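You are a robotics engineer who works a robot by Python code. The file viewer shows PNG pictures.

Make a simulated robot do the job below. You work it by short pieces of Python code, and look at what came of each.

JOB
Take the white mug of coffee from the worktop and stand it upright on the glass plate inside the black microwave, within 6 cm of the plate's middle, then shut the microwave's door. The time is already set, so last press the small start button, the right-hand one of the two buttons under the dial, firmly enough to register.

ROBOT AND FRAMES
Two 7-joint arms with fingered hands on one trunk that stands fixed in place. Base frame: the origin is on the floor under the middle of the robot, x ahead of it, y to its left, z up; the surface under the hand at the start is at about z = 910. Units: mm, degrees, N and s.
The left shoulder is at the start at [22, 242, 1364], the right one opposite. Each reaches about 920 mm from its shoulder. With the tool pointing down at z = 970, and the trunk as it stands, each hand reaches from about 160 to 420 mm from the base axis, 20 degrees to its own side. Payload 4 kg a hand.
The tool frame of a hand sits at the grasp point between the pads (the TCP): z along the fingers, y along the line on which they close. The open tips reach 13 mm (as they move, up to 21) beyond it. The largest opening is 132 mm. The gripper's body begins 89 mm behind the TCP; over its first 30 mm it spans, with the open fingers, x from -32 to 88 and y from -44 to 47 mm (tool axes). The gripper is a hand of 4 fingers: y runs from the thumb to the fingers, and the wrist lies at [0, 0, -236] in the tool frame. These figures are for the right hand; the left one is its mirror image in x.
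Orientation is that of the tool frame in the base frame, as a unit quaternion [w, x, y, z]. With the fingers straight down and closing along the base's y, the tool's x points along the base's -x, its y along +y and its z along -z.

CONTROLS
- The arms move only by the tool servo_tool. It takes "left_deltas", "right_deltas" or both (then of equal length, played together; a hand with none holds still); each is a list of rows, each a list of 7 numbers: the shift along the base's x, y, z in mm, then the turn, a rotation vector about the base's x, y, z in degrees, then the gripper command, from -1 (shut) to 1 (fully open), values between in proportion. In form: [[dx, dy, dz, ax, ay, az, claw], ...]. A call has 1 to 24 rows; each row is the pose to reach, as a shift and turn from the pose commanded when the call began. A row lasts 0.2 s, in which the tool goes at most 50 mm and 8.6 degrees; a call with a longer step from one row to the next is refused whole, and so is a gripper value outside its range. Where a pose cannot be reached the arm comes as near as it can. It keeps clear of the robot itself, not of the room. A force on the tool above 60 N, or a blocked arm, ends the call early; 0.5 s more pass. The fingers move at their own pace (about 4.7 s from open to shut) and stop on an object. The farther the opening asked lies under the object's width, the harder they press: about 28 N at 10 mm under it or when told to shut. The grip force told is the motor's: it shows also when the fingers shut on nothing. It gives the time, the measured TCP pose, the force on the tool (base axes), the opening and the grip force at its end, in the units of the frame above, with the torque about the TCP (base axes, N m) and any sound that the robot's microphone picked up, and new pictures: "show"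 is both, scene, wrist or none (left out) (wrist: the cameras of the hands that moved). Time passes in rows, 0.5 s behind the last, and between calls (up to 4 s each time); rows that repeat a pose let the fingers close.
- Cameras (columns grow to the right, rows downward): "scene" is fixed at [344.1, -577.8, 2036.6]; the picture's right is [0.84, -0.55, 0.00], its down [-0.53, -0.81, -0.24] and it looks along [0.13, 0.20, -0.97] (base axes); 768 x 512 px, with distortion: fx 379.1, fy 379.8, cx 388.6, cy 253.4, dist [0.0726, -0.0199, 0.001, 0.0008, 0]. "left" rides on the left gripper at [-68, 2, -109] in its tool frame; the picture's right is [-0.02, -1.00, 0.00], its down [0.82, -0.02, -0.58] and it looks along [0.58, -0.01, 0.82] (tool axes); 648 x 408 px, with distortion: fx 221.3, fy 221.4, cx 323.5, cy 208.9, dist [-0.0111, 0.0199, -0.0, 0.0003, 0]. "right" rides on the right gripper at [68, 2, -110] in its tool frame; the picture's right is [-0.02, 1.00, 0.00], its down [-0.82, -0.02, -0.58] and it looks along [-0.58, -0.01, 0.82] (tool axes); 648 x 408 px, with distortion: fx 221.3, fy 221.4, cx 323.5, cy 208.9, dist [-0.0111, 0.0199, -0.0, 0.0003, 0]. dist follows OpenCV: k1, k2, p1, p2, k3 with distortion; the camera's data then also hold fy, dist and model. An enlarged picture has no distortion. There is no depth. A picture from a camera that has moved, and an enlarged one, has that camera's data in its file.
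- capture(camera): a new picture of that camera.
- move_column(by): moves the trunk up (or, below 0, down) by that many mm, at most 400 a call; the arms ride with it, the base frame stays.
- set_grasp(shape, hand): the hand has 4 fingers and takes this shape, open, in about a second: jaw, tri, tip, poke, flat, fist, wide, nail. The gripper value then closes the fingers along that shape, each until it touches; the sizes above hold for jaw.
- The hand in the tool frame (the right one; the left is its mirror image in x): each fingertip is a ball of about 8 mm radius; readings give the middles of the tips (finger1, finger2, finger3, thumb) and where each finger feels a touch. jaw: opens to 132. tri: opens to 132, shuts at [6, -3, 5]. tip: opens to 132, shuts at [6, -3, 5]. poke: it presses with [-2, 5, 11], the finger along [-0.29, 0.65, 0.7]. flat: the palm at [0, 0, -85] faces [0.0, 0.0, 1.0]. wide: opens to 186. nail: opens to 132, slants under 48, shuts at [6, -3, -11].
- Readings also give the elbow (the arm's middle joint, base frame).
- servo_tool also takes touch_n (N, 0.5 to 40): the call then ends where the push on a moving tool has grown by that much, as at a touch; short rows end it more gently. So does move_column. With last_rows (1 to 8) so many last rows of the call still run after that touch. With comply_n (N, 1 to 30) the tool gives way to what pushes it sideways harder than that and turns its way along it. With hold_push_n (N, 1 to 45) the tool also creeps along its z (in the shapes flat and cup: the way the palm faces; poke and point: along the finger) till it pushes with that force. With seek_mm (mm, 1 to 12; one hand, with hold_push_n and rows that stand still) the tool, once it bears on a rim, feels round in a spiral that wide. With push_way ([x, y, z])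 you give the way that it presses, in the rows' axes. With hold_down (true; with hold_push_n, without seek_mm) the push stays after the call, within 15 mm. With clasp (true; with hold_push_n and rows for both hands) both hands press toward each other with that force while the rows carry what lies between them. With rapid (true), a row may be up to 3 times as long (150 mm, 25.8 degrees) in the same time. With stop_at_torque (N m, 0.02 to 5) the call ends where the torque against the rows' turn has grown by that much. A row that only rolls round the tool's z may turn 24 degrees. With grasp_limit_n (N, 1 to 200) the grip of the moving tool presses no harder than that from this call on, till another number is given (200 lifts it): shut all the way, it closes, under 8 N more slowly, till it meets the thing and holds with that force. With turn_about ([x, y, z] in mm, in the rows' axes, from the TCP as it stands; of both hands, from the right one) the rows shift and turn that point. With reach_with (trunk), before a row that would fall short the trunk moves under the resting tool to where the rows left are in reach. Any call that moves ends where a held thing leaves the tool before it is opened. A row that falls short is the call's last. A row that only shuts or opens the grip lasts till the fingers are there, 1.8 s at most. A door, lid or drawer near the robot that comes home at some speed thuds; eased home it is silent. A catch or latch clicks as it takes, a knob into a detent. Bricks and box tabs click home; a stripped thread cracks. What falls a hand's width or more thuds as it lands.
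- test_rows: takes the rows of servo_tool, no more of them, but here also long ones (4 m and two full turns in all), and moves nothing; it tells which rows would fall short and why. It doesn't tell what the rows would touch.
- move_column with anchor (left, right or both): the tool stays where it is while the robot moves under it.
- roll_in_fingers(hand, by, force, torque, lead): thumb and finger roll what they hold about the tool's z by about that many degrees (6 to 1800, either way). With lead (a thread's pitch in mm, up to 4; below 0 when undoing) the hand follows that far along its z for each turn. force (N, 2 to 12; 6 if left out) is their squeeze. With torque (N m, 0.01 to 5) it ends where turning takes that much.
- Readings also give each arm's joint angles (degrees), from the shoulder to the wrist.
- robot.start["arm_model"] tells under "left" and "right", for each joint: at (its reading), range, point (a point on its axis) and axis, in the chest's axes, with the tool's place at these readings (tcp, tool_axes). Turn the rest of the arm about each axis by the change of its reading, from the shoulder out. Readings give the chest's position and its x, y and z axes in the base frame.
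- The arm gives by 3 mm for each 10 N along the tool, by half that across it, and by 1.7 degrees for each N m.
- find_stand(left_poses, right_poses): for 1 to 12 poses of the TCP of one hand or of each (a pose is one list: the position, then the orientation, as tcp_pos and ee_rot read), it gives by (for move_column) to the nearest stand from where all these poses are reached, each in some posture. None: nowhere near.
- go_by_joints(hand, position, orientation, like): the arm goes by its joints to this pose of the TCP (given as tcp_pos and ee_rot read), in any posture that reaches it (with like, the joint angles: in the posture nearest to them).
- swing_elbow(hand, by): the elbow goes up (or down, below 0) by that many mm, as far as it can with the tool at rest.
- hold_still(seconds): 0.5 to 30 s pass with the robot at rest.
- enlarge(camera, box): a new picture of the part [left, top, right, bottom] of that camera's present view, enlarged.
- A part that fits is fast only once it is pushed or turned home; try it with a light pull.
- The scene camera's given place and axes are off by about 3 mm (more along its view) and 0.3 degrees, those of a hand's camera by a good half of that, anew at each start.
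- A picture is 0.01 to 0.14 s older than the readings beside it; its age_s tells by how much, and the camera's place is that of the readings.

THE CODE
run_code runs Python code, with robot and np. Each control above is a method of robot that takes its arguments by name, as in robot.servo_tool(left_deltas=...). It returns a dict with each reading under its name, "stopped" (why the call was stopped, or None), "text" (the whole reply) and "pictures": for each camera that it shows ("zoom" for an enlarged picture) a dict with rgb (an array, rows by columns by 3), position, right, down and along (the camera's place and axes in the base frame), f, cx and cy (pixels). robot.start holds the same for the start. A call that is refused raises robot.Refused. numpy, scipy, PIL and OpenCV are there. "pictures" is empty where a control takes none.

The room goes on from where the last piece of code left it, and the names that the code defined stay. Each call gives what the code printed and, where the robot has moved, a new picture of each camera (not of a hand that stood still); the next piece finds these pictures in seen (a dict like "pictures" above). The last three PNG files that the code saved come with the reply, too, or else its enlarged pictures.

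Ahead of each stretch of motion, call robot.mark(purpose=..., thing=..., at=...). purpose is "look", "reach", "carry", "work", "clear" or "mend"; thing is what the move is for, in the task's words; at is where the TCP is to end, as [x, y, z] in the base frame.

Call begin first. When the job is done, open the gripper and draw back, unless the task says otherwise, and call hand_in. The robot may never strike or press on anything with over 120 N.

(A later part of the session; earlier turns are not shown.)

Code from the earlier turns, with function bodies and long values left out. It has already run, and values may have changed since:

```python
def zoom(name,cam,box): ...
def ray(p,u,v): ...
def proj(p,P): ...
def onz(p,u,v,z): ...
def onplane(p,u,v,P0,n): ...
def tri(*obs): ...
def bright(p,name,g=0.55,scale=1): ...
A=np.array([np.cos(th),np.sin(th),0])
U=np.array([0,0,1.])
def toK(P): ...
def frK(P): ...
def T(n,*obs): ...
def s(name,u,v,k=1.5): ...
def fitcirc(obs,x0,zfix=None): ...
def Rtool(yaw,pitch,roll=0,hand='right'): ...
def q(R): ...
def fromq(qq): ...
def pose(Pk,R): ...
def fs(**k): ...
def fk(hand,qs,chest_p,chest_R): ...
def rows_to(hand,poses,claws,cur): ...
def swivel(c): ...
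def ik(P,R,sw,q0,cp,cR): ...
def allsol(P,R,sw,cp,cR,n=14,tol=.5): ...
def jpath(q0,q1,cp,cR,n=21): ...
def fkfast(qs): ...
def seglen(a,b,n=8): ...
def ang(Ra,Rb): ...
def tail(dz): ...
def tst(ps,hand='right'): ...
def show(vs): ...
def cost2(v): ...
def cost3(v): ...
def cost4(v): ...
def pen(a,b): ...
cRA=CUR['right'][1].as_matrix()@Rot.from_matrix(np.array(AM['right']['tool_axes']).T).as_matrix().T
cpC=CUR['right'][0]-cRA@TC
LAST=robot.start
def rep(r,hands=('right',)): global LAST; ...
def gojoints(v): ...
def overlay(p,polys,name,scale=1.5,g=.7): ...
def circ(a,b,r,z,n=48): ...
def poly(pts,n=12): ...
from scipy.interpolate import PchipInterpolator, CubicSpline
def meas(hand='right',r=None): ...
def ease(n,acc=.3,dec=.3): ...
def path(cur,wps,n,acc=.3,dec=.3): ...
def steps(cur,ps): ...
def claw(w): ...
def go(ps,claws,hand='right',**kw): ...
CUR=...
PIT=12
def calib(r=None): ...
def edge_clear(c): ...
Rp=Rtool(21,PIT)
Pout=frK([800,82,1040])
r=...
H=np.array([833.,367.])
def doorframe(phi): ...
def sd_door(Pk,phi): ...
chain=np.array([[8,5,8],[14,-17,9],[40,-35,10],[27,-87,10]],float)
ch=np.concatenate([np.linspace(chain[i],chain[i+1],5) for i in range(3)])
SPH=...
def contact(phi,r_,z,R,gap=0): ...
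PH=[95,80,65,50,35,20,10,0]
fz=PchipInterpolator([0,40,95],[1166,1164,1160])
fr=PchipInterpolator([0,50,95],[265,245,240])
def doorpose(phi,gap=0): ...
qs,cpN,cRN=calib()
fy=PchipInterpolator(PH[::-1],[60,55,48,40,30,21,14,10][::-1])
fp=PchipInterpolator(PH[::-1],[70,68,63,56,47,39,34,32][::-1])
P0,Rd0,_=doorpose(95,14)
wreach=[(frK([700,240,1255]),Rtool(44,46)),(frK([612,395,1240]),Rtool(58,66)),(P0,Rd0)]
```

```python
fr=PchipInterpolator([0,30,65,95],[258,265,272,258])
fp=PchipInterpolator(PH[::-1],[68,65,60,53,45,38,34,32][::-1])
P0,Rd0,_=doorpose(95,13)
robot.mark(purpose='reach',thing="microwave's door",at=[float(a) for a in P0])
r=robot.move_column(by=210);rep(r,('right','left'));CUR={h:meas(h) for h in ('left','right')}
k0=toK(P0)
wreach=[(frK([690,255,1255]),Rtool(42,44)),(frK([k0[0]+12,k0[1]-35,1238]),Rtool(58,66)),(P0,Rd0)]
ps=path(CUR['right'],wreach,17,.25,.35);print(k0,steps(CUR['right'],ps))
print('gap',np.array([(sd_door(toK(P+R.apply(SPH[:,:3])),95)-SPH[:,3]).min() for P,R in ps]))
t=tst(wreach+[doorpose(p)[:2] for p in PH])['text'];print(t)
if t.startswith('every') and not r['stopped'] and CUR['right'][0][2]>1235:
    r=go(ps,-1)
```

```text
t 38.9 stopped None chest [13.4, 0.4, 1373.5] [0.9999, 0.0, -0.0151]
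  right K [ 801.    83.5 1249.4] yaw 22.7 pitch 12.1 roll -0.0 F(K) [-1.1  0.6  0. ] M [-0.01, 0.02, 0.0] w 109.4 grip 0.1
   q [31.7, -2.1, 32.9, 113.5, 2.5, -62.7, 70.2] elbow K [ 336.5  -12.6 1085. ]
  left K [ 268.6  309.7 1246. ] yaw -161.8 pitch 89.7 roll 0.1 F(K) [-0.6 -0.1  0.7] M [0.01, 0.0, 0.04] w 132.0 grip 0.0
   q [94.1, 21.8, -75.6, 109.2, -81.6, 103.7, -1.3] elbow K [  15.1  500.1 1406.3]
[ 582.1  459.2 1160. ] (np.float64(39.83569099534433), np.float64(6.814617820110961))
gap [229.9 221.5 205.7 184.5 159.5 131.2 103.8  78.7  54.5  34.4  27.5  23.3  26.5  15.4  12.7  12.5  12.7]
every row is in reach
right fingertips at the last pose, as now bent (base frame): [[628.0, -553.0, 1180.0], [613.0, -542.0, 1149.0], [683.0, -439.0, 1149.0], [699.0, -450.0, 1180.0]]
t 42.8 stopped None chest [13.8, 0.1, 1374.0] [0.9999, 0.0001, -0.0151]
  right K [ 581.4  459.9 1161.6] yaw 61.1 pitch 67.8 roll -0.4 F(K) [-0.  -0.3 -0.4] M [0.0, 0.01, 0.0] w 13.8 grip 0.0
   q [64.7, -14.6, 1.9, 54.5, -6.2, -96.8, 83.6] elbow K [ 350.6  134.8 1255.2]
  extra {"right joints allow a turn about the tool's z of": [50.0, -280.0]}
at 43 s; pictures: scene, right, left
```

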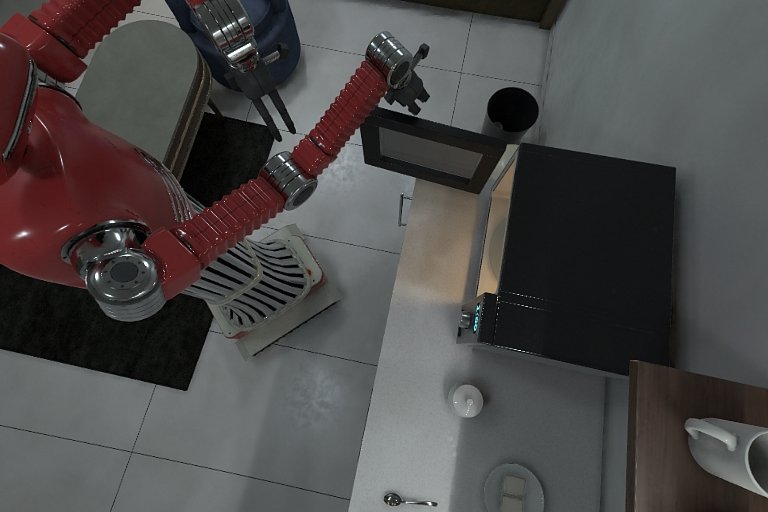

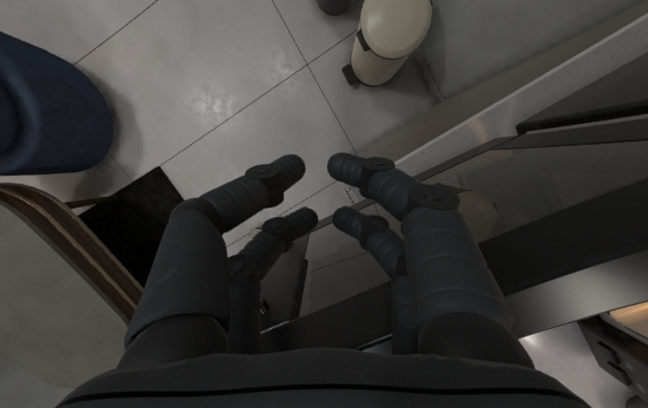

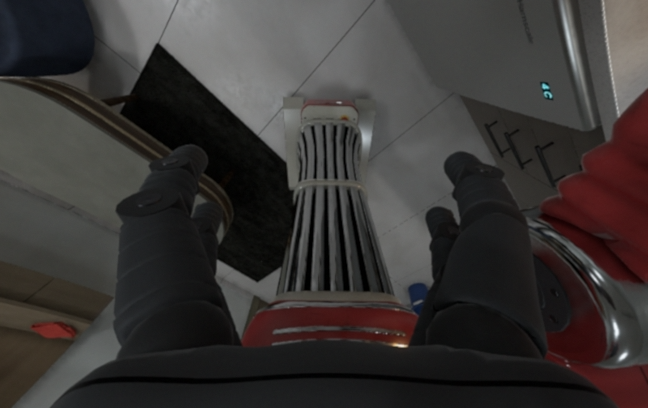

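```python
qs,cpN,cRN=calib();sw0=swivel(fk('right',qs,cpN,cRN)[2]);print(sw0)
LP,LRr=meas('left');ltips=LP+LRr.apply(np.array(LAST['left_fingertips']+[[-88,0,-115]]))
for sw in (sw0,sw0/2):
  x=qs
  for phi in (95,88,80,72,65,57,50,35,20,0):
    P,R,d=doorpose(phi);x,e=ik(P,R,sw,x,cpN,cRN);c=fk('right',x,cpN,cRN)[2];fa=np.linspace(c[3],c[5],30);sd=sd_door(toK(fa),phi)
    print(round(sw),phi,toK(P),x,round(e,1),'el',toK(c[3]),'arm-door %.0f at %.2f'%(sd.min(),sd.argmin()/29),'left %.0f'%np.linalg.norm(fa[:,None]-ltips[None],axis=2).min())
bright(zoom('s5','scene',[240,20,480,220]),'a.png',.6,1.8)
```

```text
-8.227026672534715
-8 95 [ 580.9  445.8 1160. ] [ 62.2 -14.2   1.5  59.4  -6.5 -99.4  82.7] 0.0 el [ 357.5  134.7 1236.2] arm-door 154 at 0.66 left 107
-8 88 [ 568.   417.3 1160.6] [  55.9  -14.1    0.    72.3   -7.2 -104.7   83.6] 0.0 el [ 345.1  122.9 1202.2] arm-door 131 at 0.59 left 104
-8 80 [ 558.5  381.  1161.2] [  49.6  -13.5   -1.    85.    -8.2 -109.3   84.4] 0.0 el [ 333.5  106.5 1170.1] arm-door 114 at 0.59 left 109
-8 72 [ 556.2  341.7 1161.9] [  44.2  -12.2   -1.1   96.    -9.2 -112.2   85. ] 0.0 el [ 325.    87.6 1143.3] arm-door 110 at 0.59 left 122
-8 65 [ 561.3  306.  1162.4] [  40.1  -10.7   -0.3  104.2   -9.8 -113.4   85.2] 0.0 el [ 320.6   69.5 1123.7] arm-door 116 at 0.62 left 137
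-8 57 [ 575.2  265.7 1162.9] [  36.1   -8.6    1.8  111.7  -10.1 -112.9   85.1] 0.0 el [ 318.4   48.  1105.4] arm-door 125 at 0.66 left 161
-8 50 [ 594.   231.7 1163.4] [  33.1   -6.6    4.6  116.5   -9.9 -110.8   85. ] 0.0 el [ 318.4   29.3 1092.6] arm-door 137 at 0.72 left 185
-8 35 [ 647.1  172.2 1164.3] [  28.7   -3.4   10.8  120.5  -10.8 -101.8   86.7] 0.0 el [ 319.3   -2.3 1075.2] arm-door 173 at 0.86 left 227
-8 20 [ 720.1  128.4 1165.1] [ 28.6  -0.2  17.  115.6 -11.8 -89.5  89. ] 0.0 el [ 334.7  -19.9 1073.8] arm-door 200 at 1.00 left 264
-8 0 [ 810.5  109.  1166. ] [ 33.8   3.2  19.5 100.7 -19.1 -74.9  97. ] 0.0 el [ 368.3  -17.2 1093.3] arm-door 238 at 1.00 left 284
-4 95 [ 580.9  445.8 1160. ] [ 62.2 -12.2  -2.1  59.4  -2.6 -99.5  84.9] 0.0 el [ 366.   129.1 1235.2] arm-door 154 at 0.69 left 114
-4 88 [ 568.   417.3 1160.6] [  55.9  -11.8   -3.3   72.3   -3.3 -105.    86.2] 0.0 el [ 355.5  115.9 1200.8] arm-door 132 at 0.59 left 112
-4 80 [ 558.5  381.  1161.2] [  49.7  -10.8   -4.1   85.    -4.3 -109.6   87.4] 0.0 el [ 345.7   98.2 1168.5] arm-door 113 at 0.59 left 117
-4 72 [ 556.2  341.7 1161.9] [  44.3   -9.3   -3.9   96.    -5.3 -112.6   88.4] 0.0 el [ 338.4   77.9 1141.5] arm-door 108 at 0.59 left 130
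-4 65 [ 561.3  306.  1162.4] [  40.2   -7.5   -2.9  104.2   -6.  -113.8   88.9] 0.0 el [ 334.5   58.6 1121.8] arm-door 114 at 0.62 left 146
-4 57 [ 575.2  265.7 1162.9] [  36.    -5.3   -0.6  111.7   -6.4 -113.4   88.9] 0.0 el [ 332.4   35.5 1103.3] arm-door 122 at 0.66 left 170
-4 50 [ 594.   231.7 1163.4] [  32.9   -3.3    2.2  116.5   -6.6 -111.3   88.9] 0.0 el [ 332.1   15.5 1090.5] arm-door 134 at 0.69 left 193
-4 35 [ 647.1  172.2 1164.3] [  28.2   -0.     8.5  120.5   -8.2 -102.4   90.5] 0.0 el [ 331.3  -18.2 1073. ] arm-door 171 at 0.83 left 235
-4 20 [ 720.1  128.4 1165.1] [ 27.6   3.1  14.7 115.6  -9.9 -90.2  92.5] 0.0 el [ 344.4  -36.6 1071.8] arm-door 200 at 1.00 left 273
-4 0 [ 810.5  109.  1166. ] [ 32.9   6.1  16.8 100.7 -17.4 -76.  100.2] 0.0 el [ 376.2  -32.6 1091.5] arm-door 238 at 1.00 left 294
s5 (512, 768, 3) 996.2 457.7 598.8
at 43 s; pictures: a.png
```

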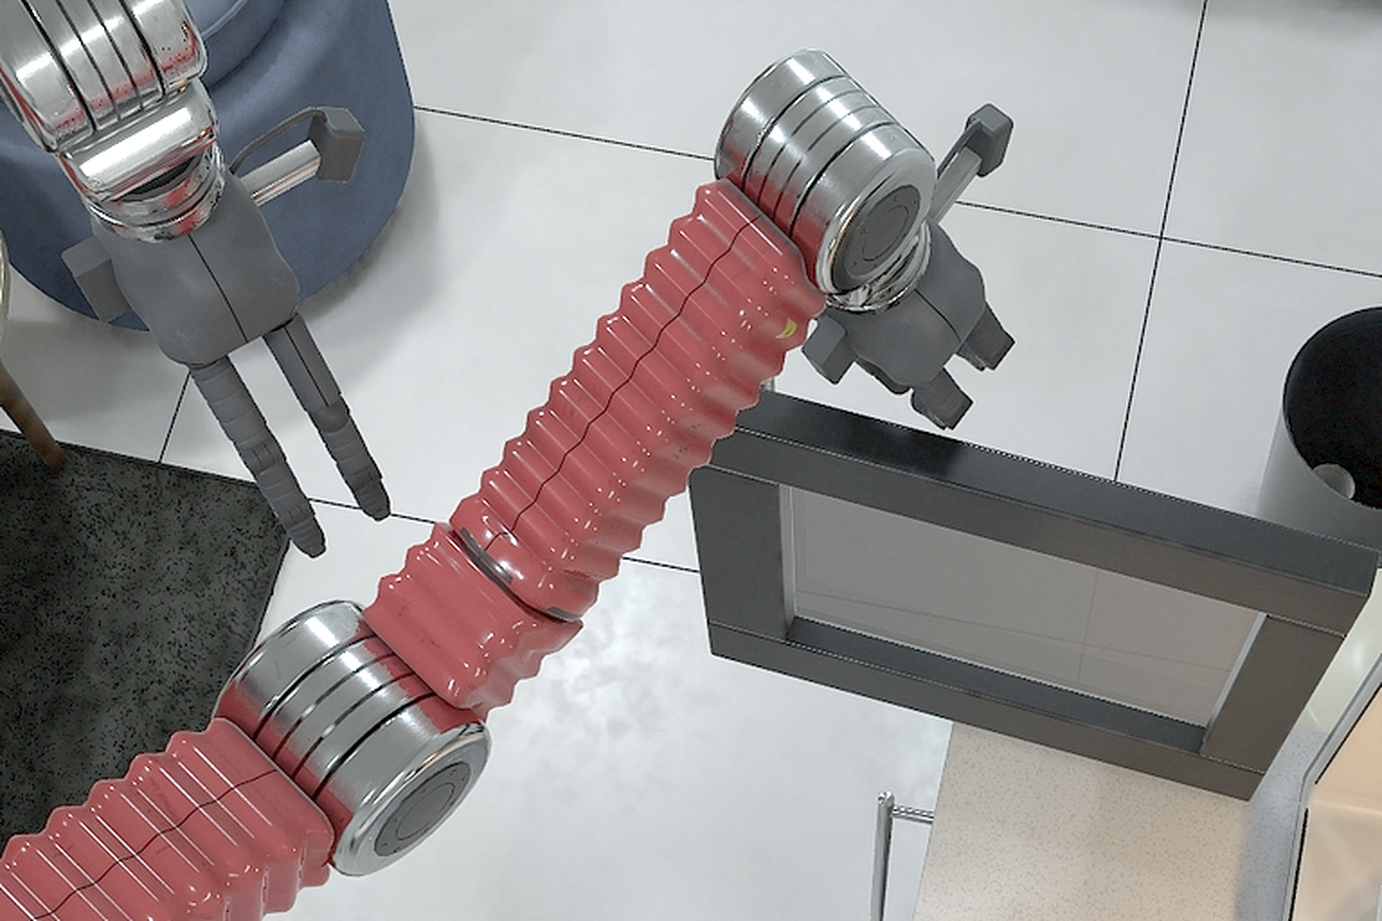

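```python
fp=PchipInterpolator(PH[::-1],[68,64,58,51,44,38,34,32][::-1])
wd=[doorpose(p)[:2] for p in (95,85,75,65,55,45,35,25,15,5)]
ps=path(CUR['right'],wd,24,.3,.3);print(steps(CUR['right'],ps),toK(ps[-1][0]))
t=tst(ps)['text'];print(t)
if t.startswith('every'):
    robot.mark(purpose='work',thing="microwave's door",at=[float(a) for a in doorpose(0)[0]])
    r=go(ps,-1);print(r['text'][-500:])
```

```text
(np.float64(27.168492015193983), np.float64(4.037250492521499)) [ 787.   110.8 1165.8]
every row is in reach
right fingertips at the last pose, as now bent (base frame): [[644.0, -488.0, 1179.0], [628.0, -480.0, 1149.0], [636.0, -467.0, 1149.0], [655.0, -472.0, 1179.0]]
t 48.4 stopped None chest [12.6, -0.8, 1373.9] [0.9999, 0.0001, -0.0151]
  right K [ 787.   110.2 1166.6] yaw 11.7 pitch 32.8 roll 0.1 F(K) [-0.2  0.2  0.2] M [0.02, 0.0, 0.0] w 1.9 grip 3.1
   q [31.3, 3.4, 17.8, 105.6, -17.1, -78.5, 96.9] elbow K [ 353.7  -32.1 1087.5]
  extra {"right joints allow a turn about the tool's z of": [70.0, -350.0]}
.0]
right_gripper_width: 1.9
right_finger_force: 3.1
right_shape: jaw
right_fingertips: [[18.1, 4.2, 5.2], [-17.8, 7.6, 3.4], [-17.7, -6.3, 4.0], [18.5, -8.8, 4.7]]
right_joint angles: [31.3, 3.4, 17.8, 105.6, -17.1, -78.5, 96.9]
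right_elbow: [228.4, -272.0, 1087.5]
right joints allow a turn about the tool's z of: [70.0, -350.0]
trunk travel left (down, up): [-600.0, 155.0]
chest position: [12.6, -0.8, 1373.9]
chest axes: [[0.9999, 0.0001, -0.0151], [0.0, 1.0, 0.0003], [0.0151, -0.0003, 0.9999]]
at 48 s; pictures: scene, right
```

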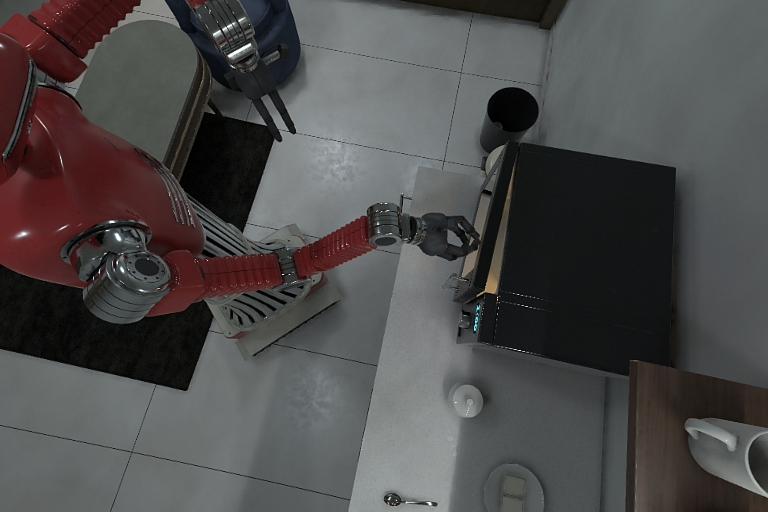

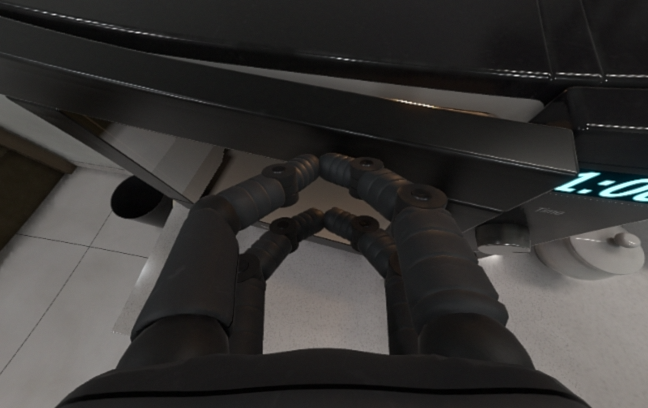

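```python
P,R=CUR['right']
ps=[(P+A*d,R) for d in (4,8,12,16,19,22,24,26,28,30,32,34)]
robot.mark(purpose='work',thing="microwave's door",at=[float(a) for a in P+A*25])
r=go(ps,-1,touch_n=16);print(r['text'][-1000:])
bright(zoom('s6','scene',[420,130,580,350]),'a.png',.6,1.8)
```

```text
t 51.2 stopped stopped in row 12 (right hand): the force on the tool changed by as much as was asked; the commanded pose now lies on the row's line, as far along as the tool got chest [12.3, 0.8, 1375.4] [0.9999, 0.0, -0.0144]
  right K [ 810.2  109.7 1165.5] yaw 11.7 pitch 32.8 roll 0.1 F(K) [-5.2 -0.1 -0.8] M [-0.02, -0.03, -0.02] w 6.2 grip 3.1
   q [33.6, 4.8, 18.8, 100.6, -16.1, -76.0, 96.6] elbow K [ 367.3  -31.1 1098.1]
  extra {'right_touch': [[22.2, -1.1, 8.8], None, None, None], "right joints allow a turn about the tool's z of": [80.0, -350.0], 'heard': 'click', 'stopped in row 12 (right hand)': "the force on the tool changed by as much as was asked; the commanded pose now lies on the row's line, as far along as the tool got"}
.9, 5.1], [-17.8, -74.1, 5.2]]
left_joint angles: [94.2, 21.8, -75.6, 109.2, -81.6, 103.7, -1.2]
left_elbow: [363.1, 344.2, 1406.3]
right_tcp_pos: [652.2, -493.0, 1165.5]
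right_ee_rot: [0.137, 0.842, -0.249, 0.459]
right_contact_force: [-3.8, 3.6, -0.8]
right_moment: [-0.02, -0.03, -0.02]
right_gripper_width: 6.2
right_finger_force: 3.1
right_shape: jaw
right_fingertips: [[17.9, 3.4, 3.0], [-17.8, 7.6, 3.4], [-17.9, -7.2, 3.4], [17.5, -9.8, 3.5]]
right_touch: [[22.2, -1.1, 8.8], -, -, -]
right_joint angles: [33.6, 4.8, 18.8, 100.6, -16.1, -76.0, 96.6]
right_elbow: [238.7, -280.9, 1098.1]
right joints allow a turn about the tool's z of: [80.0, -350.0]
trunk travel left (down, up): [-601.0, 155.0]
chest position: [12.3, 0.8, 1375.4]
chest axes: [[0.9999, 0.0, -0.0144], [0.0, 1.0, -0.0001], [0.0144, 0.0001, 0.9999]]
heard: click
stopped in row 12 (right hand): the force on the tool changed by as much as was asked; the commanded pose now lies on the row's line, as far along as the tool got
s6 (512, 768, 3) 889.7 126.8 287.0
at 52 s; pictures: scene, right, a.png
```

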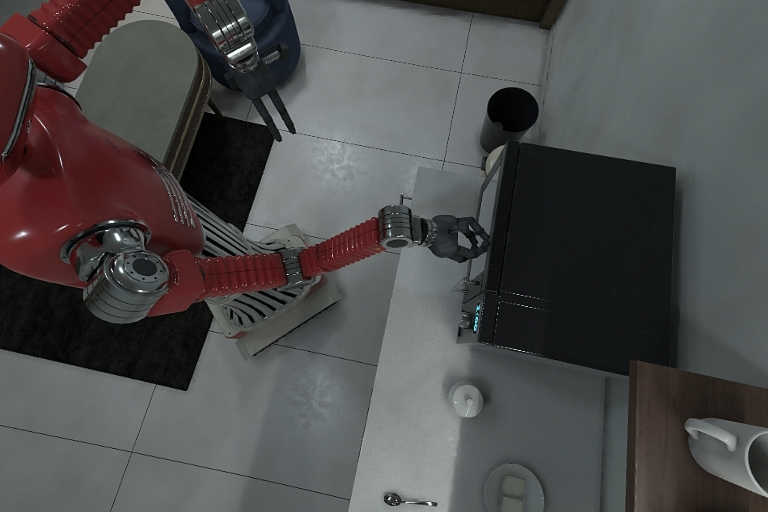

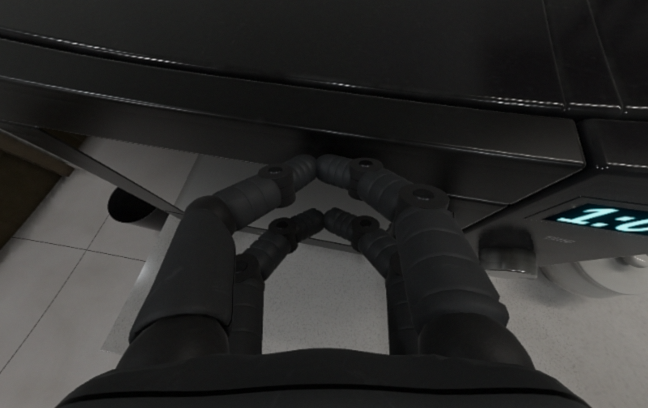

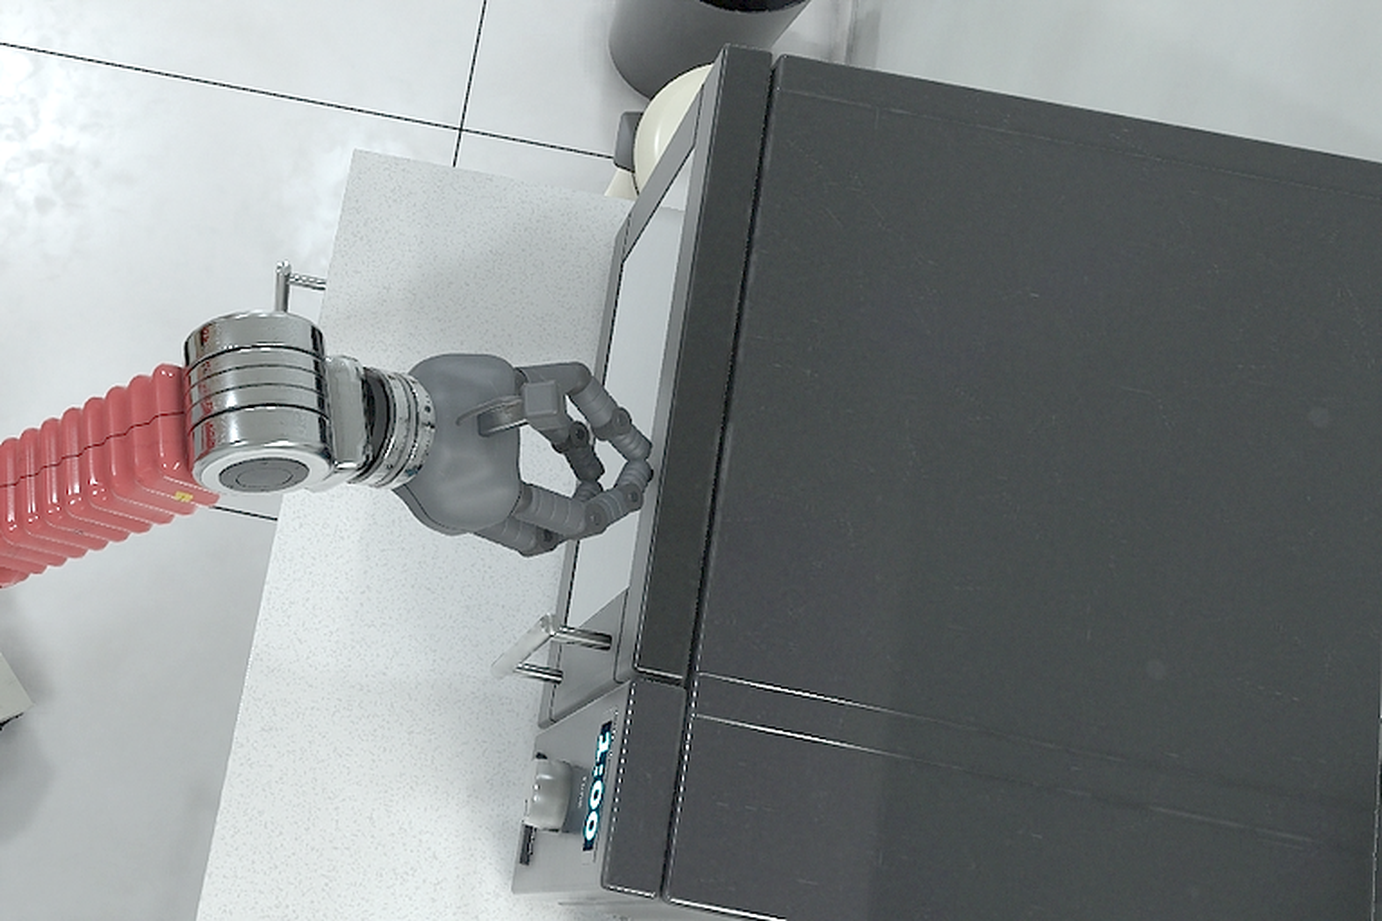

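```python
c1=T('TL',s('r3_btn',287,256),s('r_panel',347,168,1));c2=T('TR',s('r3_btn',633,380),s('r_panel',280,116,1));c3=T('BR',s('r3_btn',516,432),s('r_panel',297,98,1))
btn=(c1+c3)/2;print('button',btn)
Rb=Rtool(22,12)
Pb=frK([828,-83,958])-Rb.apply([-2,5,11])
Ppb=Pb-A*62
ps=path(CUR['right'],[(frK([752,85,1140]),Rtool(13,29)),(frK([725,5,1055]),Rtool(17,21)),(frK([735,-70,978]),Rtool(21,13)),(Ppb,Rb)],14,.3,.35)
print(steps(CUR['right'],ps),'handle gap',min(np.hypot(*(toK(P+R.apply(SPH[:,:3]))[:,:2]-[792,22]).T).min() for P,R in ps)-18)
t=tst(ps+[(Pb+A*10,Rb)])['text'];print(t)
if t.startswith('every') and np.linalg.norm(btn-[828,-83,958])<10:
    robot.mark(purpose='reach',thing='start button',at=[float(a) for a in Ppb])
    r=go(ps,-1)
    r=robot.set_grasp(shape='poke',hand='right');rep(r);print(r['text'][-900:])
```

```text
TL [831.7 -70.7 966.4] [2.4, 2.4]
TR [830.9 -99.5 966.1] [1.9, 1.9]
BR [829.6 -99.2 951.7] [1.5, 1.5]
button [830.7 -85.  959. ]
(np.float64(32.813795108770854), np.float64(2.766164923457753)) handle gap 23.404035826311848
every row is in reach
right fingertips at the last pose, as now bent (base frame): [[535.0, -646.0, 981.0], [528.0, -647.0, 945.0], [533.0, -635.0, 945.0], [541.0, -635.0, 981.0]]
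t 55.6 stopped None chest [12.6, 0.3, 1375.3] [0.9999, 0.0001, -0.0147]
  right K [756.9 -80.  963.5] yaw 22.2 pitch 11.8 roll -0.0 F(K) [-0.1 -1.   0.1] M [-0.06, -0.01, 0.03] w 10.1 grip 2.9
   q [-15.0, 18.5, 25.5, 95.9, 19.3, -10.7, 93.9] elbow K [ 229.5 -286.8 1048.6]
  extra {"right joints allow a turn about the tool's z of": [160.0, -360.0]}
t 57.3 stopped None chest [13.5, -1.0, 1373.6] [0.9999, 0.0, -0.0148]
  right K [756.8 -79.9 963.7] yaw 22.2 pitch 11.8 roll -0.0 F(K) [-0.4  0.2 -0.8] M [-0.01, -0.02, -0.02] w 0.1 grip 0.1
   q [-15.0, 18.4, 25.6, 95.9, 19.3, -10.8, 93.9] elbow K [ 229.5 -286.8 1048.6]
0, 0.2]
left_moment: [-0.03, 0.04, -0.02]
left_gripper_width: 132.0
left_finger_force: 0.0
left_shape: jaw
left_fingertips: [[-17.2, 73.4, 5.4], [17.8, 74.1, 4.7], [17.9, -73.9, 5.1], [-17.8, -74.1, 5.2]]
left_joint angles: [94.2, 21.8, -75.6, 109.2, -81.6, 103.7, -1.2]
left_elbow: [363.1, 344.2, 1406.3]
right_tcp_pos: [480.7, -590.0, 963.7]
right_ee_rot: [0.123, 0.761, -0.152, 0.618]
right_contact_force: [-0.1, 0.4, -0.8]
right_moment: [-0.01, -0.02, -0.02]
right_gripper_width: 0.1
right_finger_force: 0.1
right_shape: poke
right_fingertips: [[18.5, 15.1, -30.4], [-18.5, 9.9, -30.8], [-17.8, -10.9, -29.6], [0.6, -2.2, 4.2]]
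right_joint angles: [-15.0, 18.4, 25.6, 95.9, 19.3, -10.8, 93.9]
right_elbow: [-39.2, -365.2, 1048.6]
trunk travel left (down, up): [-601.0, 155.0]
chest position: [13.5, -1.0, 1373.6]
chest axes: [[0.9999, 0.0, -0.0148], [0.0, 1.0, 0.0004], [0.0148, -0.0004, 0.9999]]
at 57 s; pictures: scene, right
```

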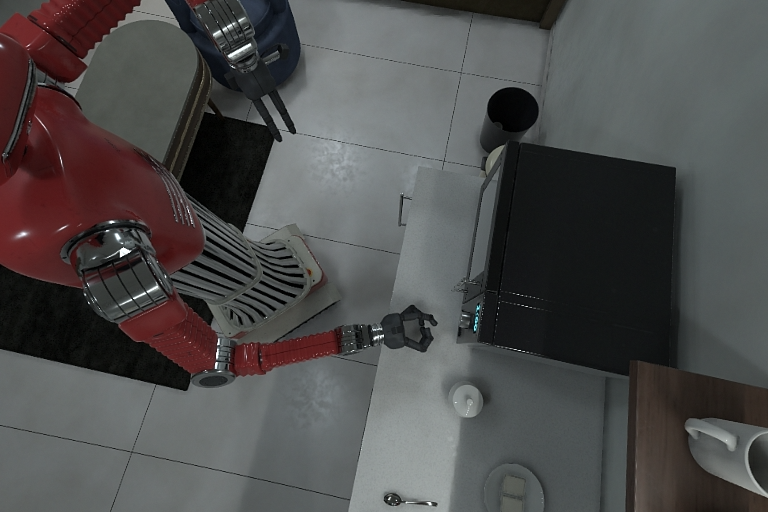

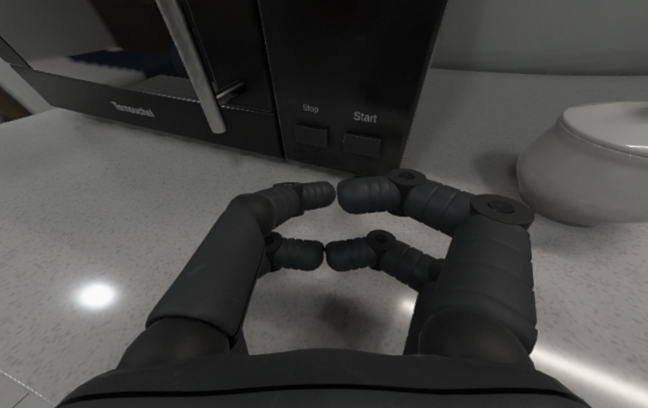

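```python
R5=seen['right']
overlay(zoom('r5_btn','right',[280,95,410,180]),[poly([[828,-70,966],[828,-99,966],[828,-99,951.5],[828,-70,951.5]],8),np.array([[828,-83,958]])],'a.png',2,.6)
bright(zoom('s7','scene',[380,280,500,365]),'b.png',.6,1.5)
P,R=meas();print('tip centre',toK(P+R.apply([0.6,-2.2,4.2])))
```

```text
r5_btn (411, 648, 3) 1066.9 220.3 549.7
s7 (512, 768, 3) 2301.3 74.3 -159.8
tip centre [759.9 -76.3 963.4]
at 57 s; pictures: a.png, b.png
```

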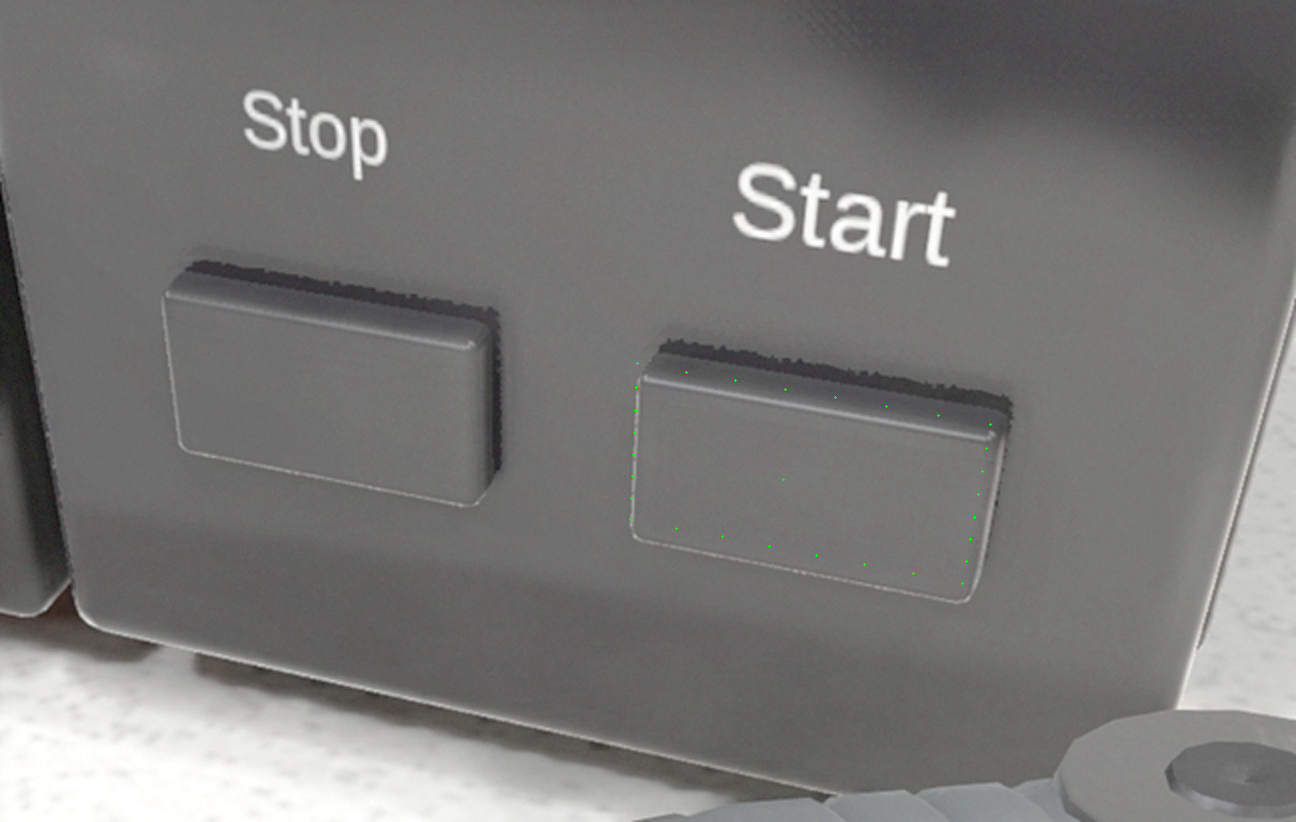

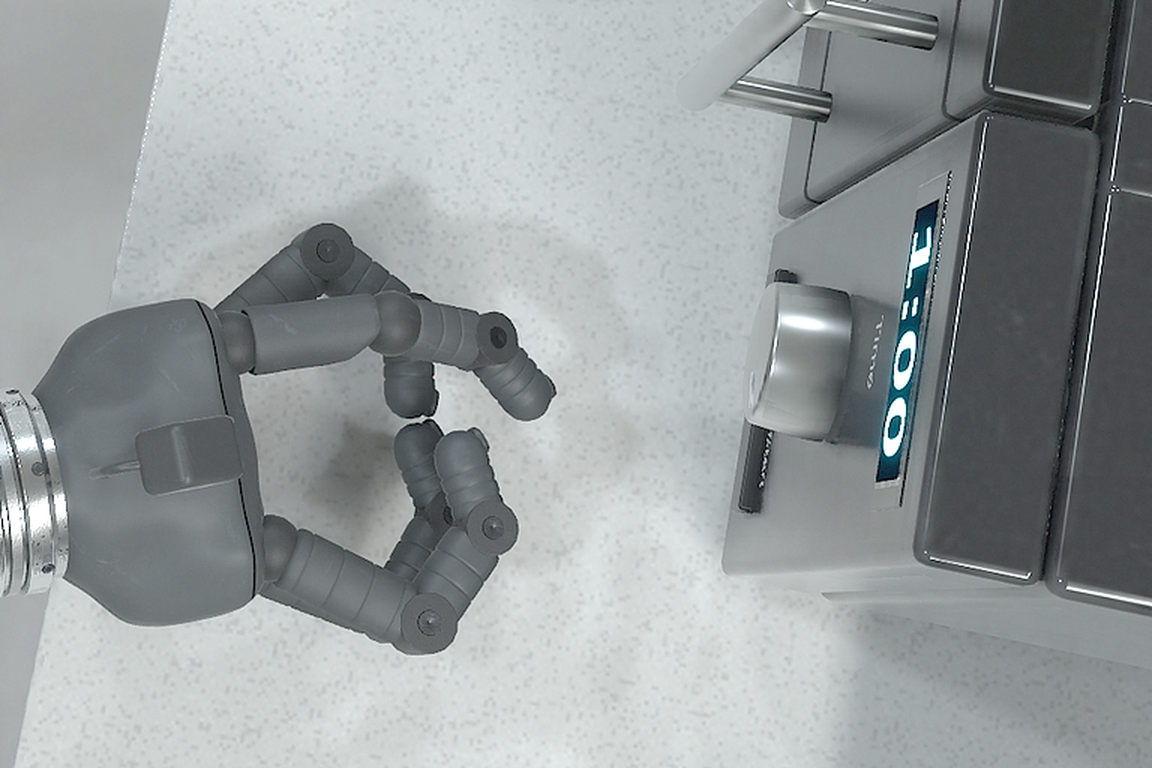

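```python
c1=T('TL',s('r3_btn',287,256),s('r5_btn',640,376,2),s('r_panel',347,168,1));c3=T('BR',s('r3_btn',516,432),s('r5_btn',970,602,2),s('r_panel',297,98,1))
a_b=(c1[0]+c3[0])/2
btn=np.mean([toK(onplane(*s('r5_btn',u,v,2),frK([a_b,0,0]),A)) for u,v in [(640,376),(996,436),(970,603),(631,539)]],axis=0);print(btn)
Rb=Rtool(12,12)
Pt=frK(btn)-A*8-Rb.apply([0.6,-2.2,4.2])
ps=path(CUR['right'],[(Pt-A*8,Rb)],6,.4,.4);print(steps(CUR['right'],ps),toK(Pt))
t=tst(ps+[(Pt+A*14,Rb)])['text'];print(t)
if t.startswith('every') and abs(a_b-828.5)<3.5:
    robot.mark(purpose='work',thing='start button',at=[float(a) for a in Pt+A*3])
    r=go(ps,-1)
    if not r['stopped'] and np.linalg.norm(r['right_contact_force'])<2.5:
        rows=[[*map(float,A*d),0,0,0,-1] for d in list(np.arange(2,23,1.5))+[-5,-12]]
        r=robot.servo_tool(right_deltas=rows,touch_n=12,last_rows=2);rep(r);CUR['right']=meas();print(r['text'][-700:])
```

```text
TL [832.  -70.5 964.6] [2.0, 2.0, 3.1]
BR [830.6 -99.9 949.4] [1.3, 1.0, 2.0]
[831.3 -84.3 955.3]
(np.float64(14.797426051697865), np.float64(2.566081201118416)) [819.6 -87.4 955.6]
every row is in reach
right fingertips at the last pose, as now bent (base frame): [[502.0, -648.0, 981.0], [497.0, -639.0, 946.0], [509.0, -623.0, 946.0], [536.0, -650.0, 957.0]]
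t 59.0 stopped None chest [13.4, -1.0, 1373.6] [0.9999, 0.0, -0.0147]
  right K [813.1 -85.9 956.3] yaw 12.3 pitch 12.0 roll -0.0 F(K) [-0.8 -0.1  0.2] M [0.01, 0.0, 0.02] w 0.1 grip 0.1
   q [-0.9, 11.4, 32.4, 86.5, 10.4, -13.2, 90.2] elbow K [ 257.6 -203.9 1030.6]
  extra {'right_touch': [None, None, None, [1.3, -0.2, 15.9]], "right joints allow a turn about the tool's z of": [220.0, -360.0]}
t 61.7 stopped None chest [13.8, -1.1, 1373.6] [0.9999, 0.0, -0.015]
  right K [782.3 -85.  957. ] yaw 12.2 pitch 12.0 roll 0.0 F(K) [-0.1 -0.2  0.2] M [0.02, -0.01, 0.01] w 0.1 grip 0.0
   q [-4.2, 7.6, 33.4, 92.2, 9.7, -14.1, 89.4] elbow K [ 229.6 -203.8 1026. ]
  extra {"right joints allow a turn about the tool's z of": [140.0, -360.0], 'a touch in row 6; it went on from row 15': '', 'heard': 'click'}
tcp_pos: [495.2, -611.5, 957.0]
right_ee_rot: [0.177, 0.746, -0.218, 0.604]
right_contact_force: [-0.2, -0.1, 0.2]
right_moment: [0.02, -0.01, 0.01]
right_gripper_width: 0.1
right_finger_force: 0.0
right_shape: poke
right_fingertips: [[18.1, 10.6, -33.1], [-17.5, 10.6, -33.0], [-17.8, -11.6, -33.0], [-0.8, 0.4, 4.7]]
right_joint angles: [-4.2, 7.6, 33.4, 92.2, 9.7, -14.1, 89.4]
right_elbow: [19.3, -306.4, 1026.0]
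right joints allow a turn about the tool's z of: [140.0, -360.0]
a touch in row 6; it went on from row 15
trunk travel left (down, up): [-601.0, 155.0]
chest position: [13.8, -1.1, 1373.6]
chest axes: [[0.9999, 0.0, -0.015], [0.0, 1.0, 0.0004], [0.015, -0.0004, 0.9999]]
heard: click
at 62 s; pictures: scene, right
```

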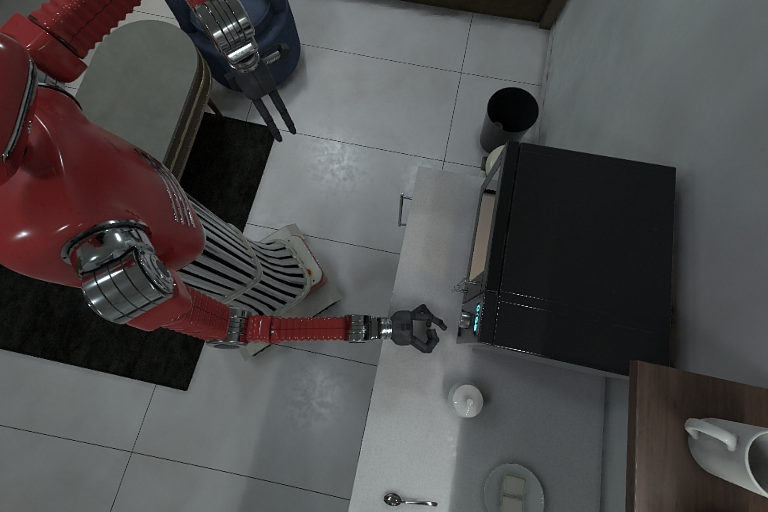

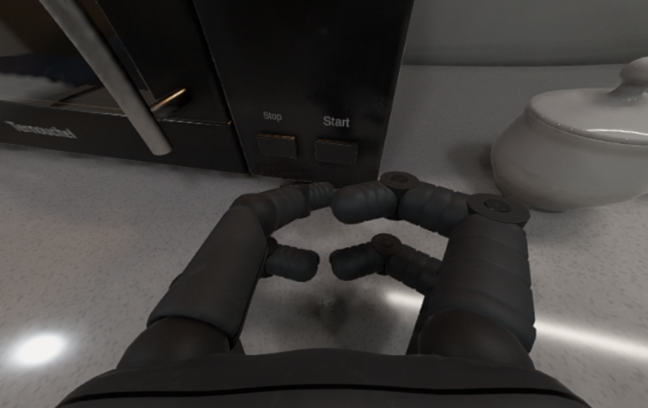

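```python
Pend=frK([670,-95,1050]);Rend=Rtool(20,14)
ps=path(CUR['right'],[(Pend,Rend)],7,.35,.4);t=tst(ps)['text'];print(steps(CUR['right'],ps),t)
if t.startswith('every'):
    robot.mark(purpose='clear',thing='start button',at=[float(a) for a in Pend])
    r=go(ps,1);print(r['right_fingertips'])
    if r['right_gripper_width']<20:
        r=robot.set_grasp(shape='jaw',hand='right');rep(r)
bright(zoom('s8','scene',[430,270,530,350]),'a.png',.7,1.2)
bright(zoom('s9','scene',[340,130,700,512]),'b.png',.7,1.8)
bright(zoom('r9','right',[60,0,440,220]),'c.png',.6,1.5)
```

```text
(np.float64(31.28227641672717), np.float64(1.7266300413108668)) every row is in reach
right fingertips at the last pose, as now bent (base frame): [[378.0, -538.0, 1075.0], [370.0, -535.0, 1041.0], [379.0, -515.0, 1041.0], [412.0, -542.0, 1049.0]]
t 67.9 stopped None chest [13.7, -0.8, 1373.5] [0.9999, 0.0, -0.015]
  right K [ 669.9  -95.3 1051.2] yaw 19.7 pitch 14.0 roll -0.3 F(K) [-0.3 -0.7 -0.1] M [0.0, 0.0, -0.03] w 0.1 grip 0.0
   q [-24.0, 7.1, 34.0, 124.5, 17.6, -30.0, 92.6] elbow K [ 141.8 -285.7 1047.8]
  extra {"right joints allow a turn about the tool's z of": [80.0, -360.0]}
[[18.1, 10.6, -33.1], [-17.5, 10.6, -33.0], [-17.8, -11.6, -33.0], [-0.8, 0.4, 4.7]]
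t 68.9 stopped None chest [13.4, -1.0, 1373.5] [0.9999, 0.0, -0.0148]
  right K [ 669.9  -95.4 1051.3] yaw 19.7 pitch 14.0 roll -0.3 F(K) [ 0.4 -0.2  0.3] M [0.0, -0.01, -0.01] w 127.2 grip 0.1
   q [-24.0, 7.1, 34.0, 124.4, 17.6, -29.9, 92.6] elbow K [ 141.8 -285.7 1047.8]
s8 (512, 768, 3) 2442.2 -199.2 -105.3
s9 (512, 768, 3) 520.8 250.1 167.9
r9 (411, 648, 3) 382.6 446.2 358.9
at 70 s; pictures: scene, right, a.png, b.png, c.png
```

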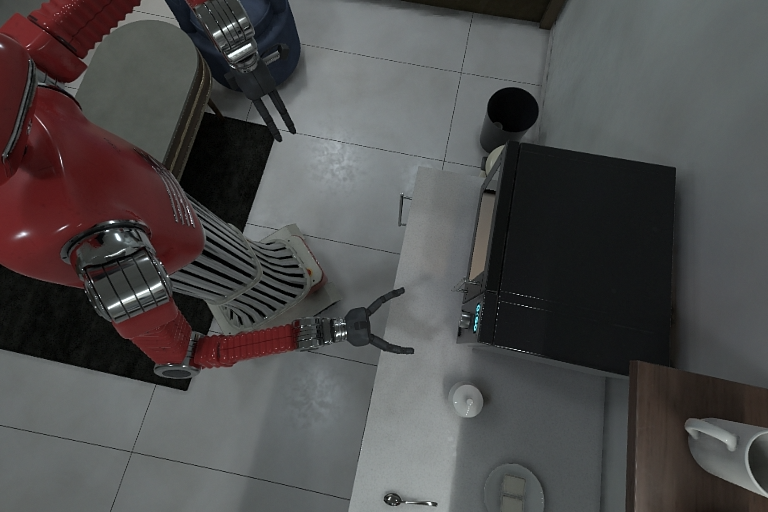

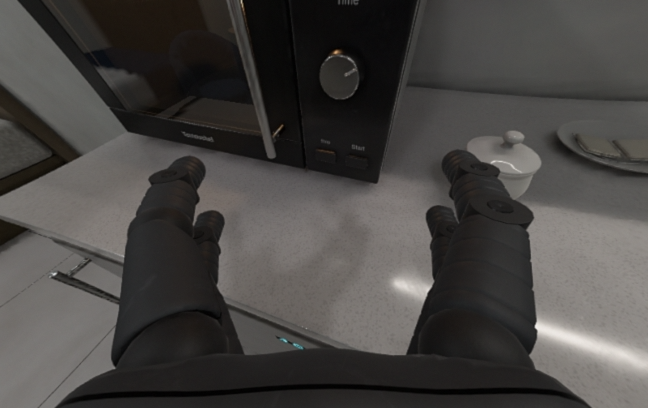

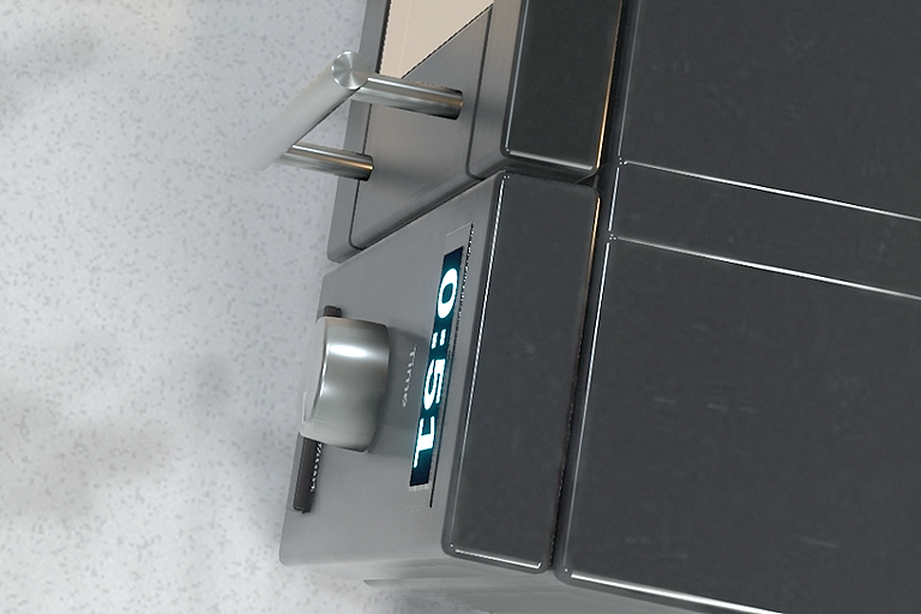

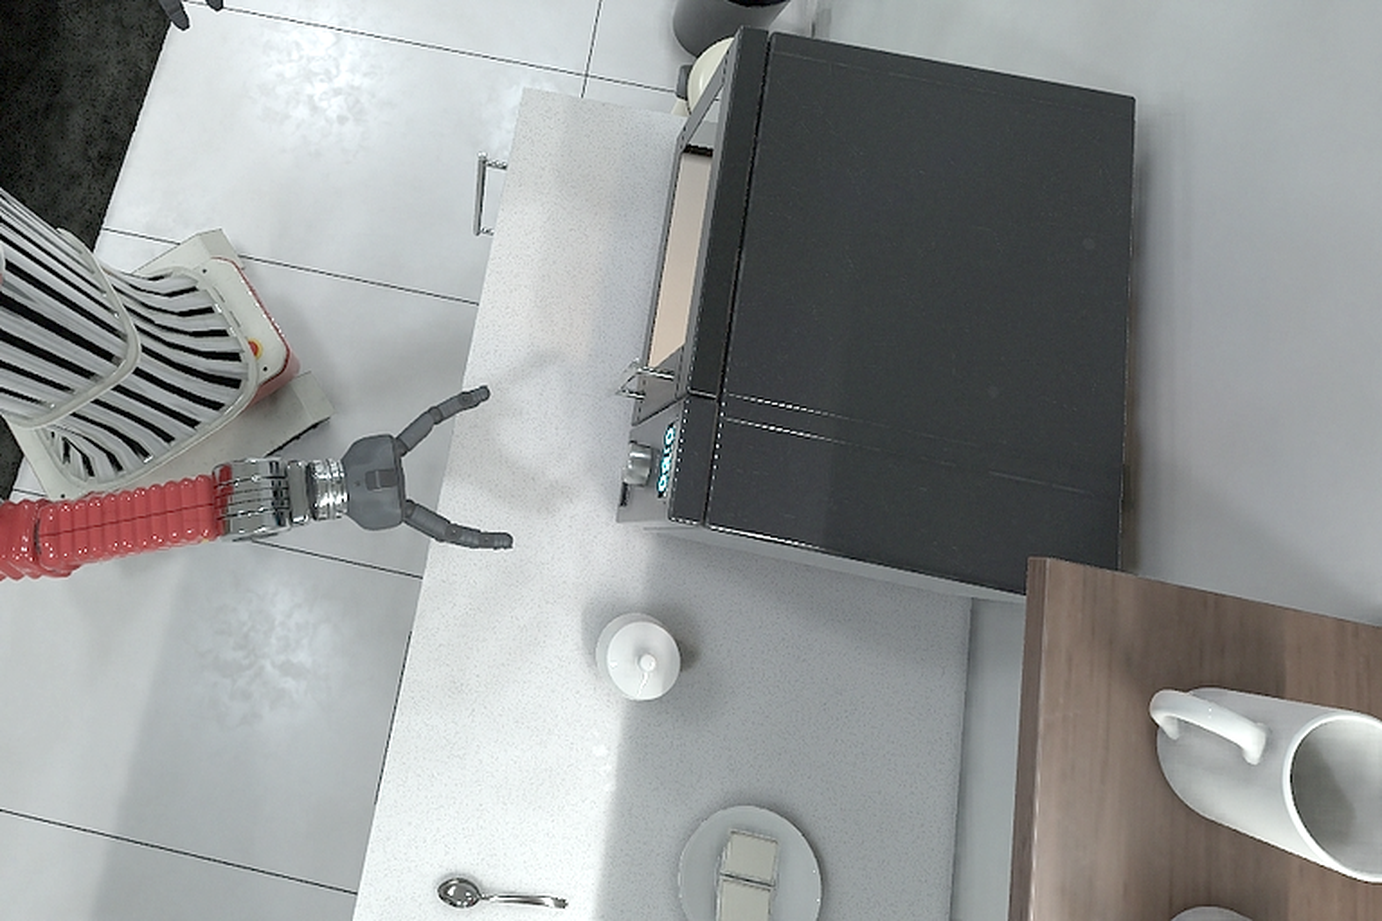

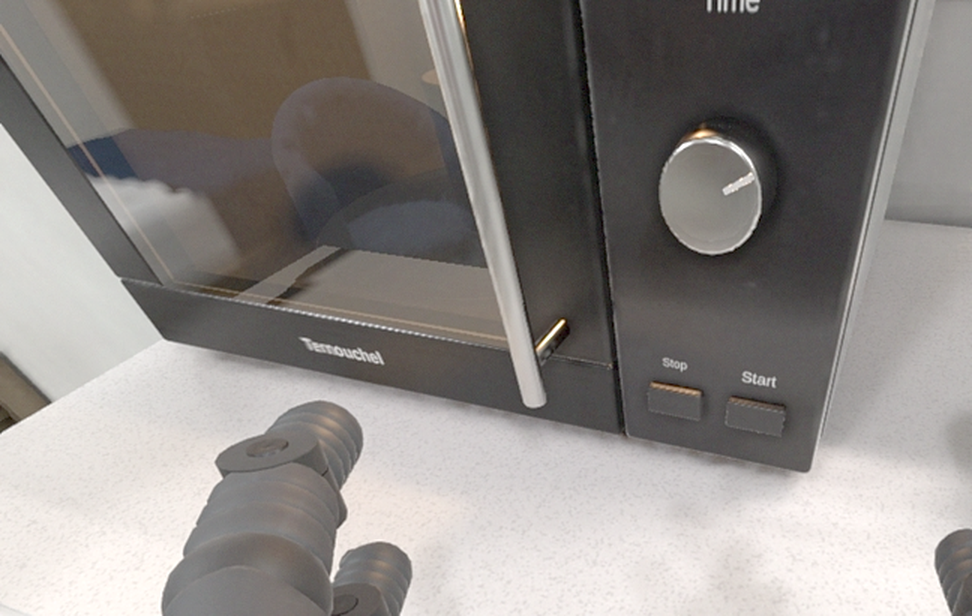

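Request:
hand_in()

```text
Handed in.
```

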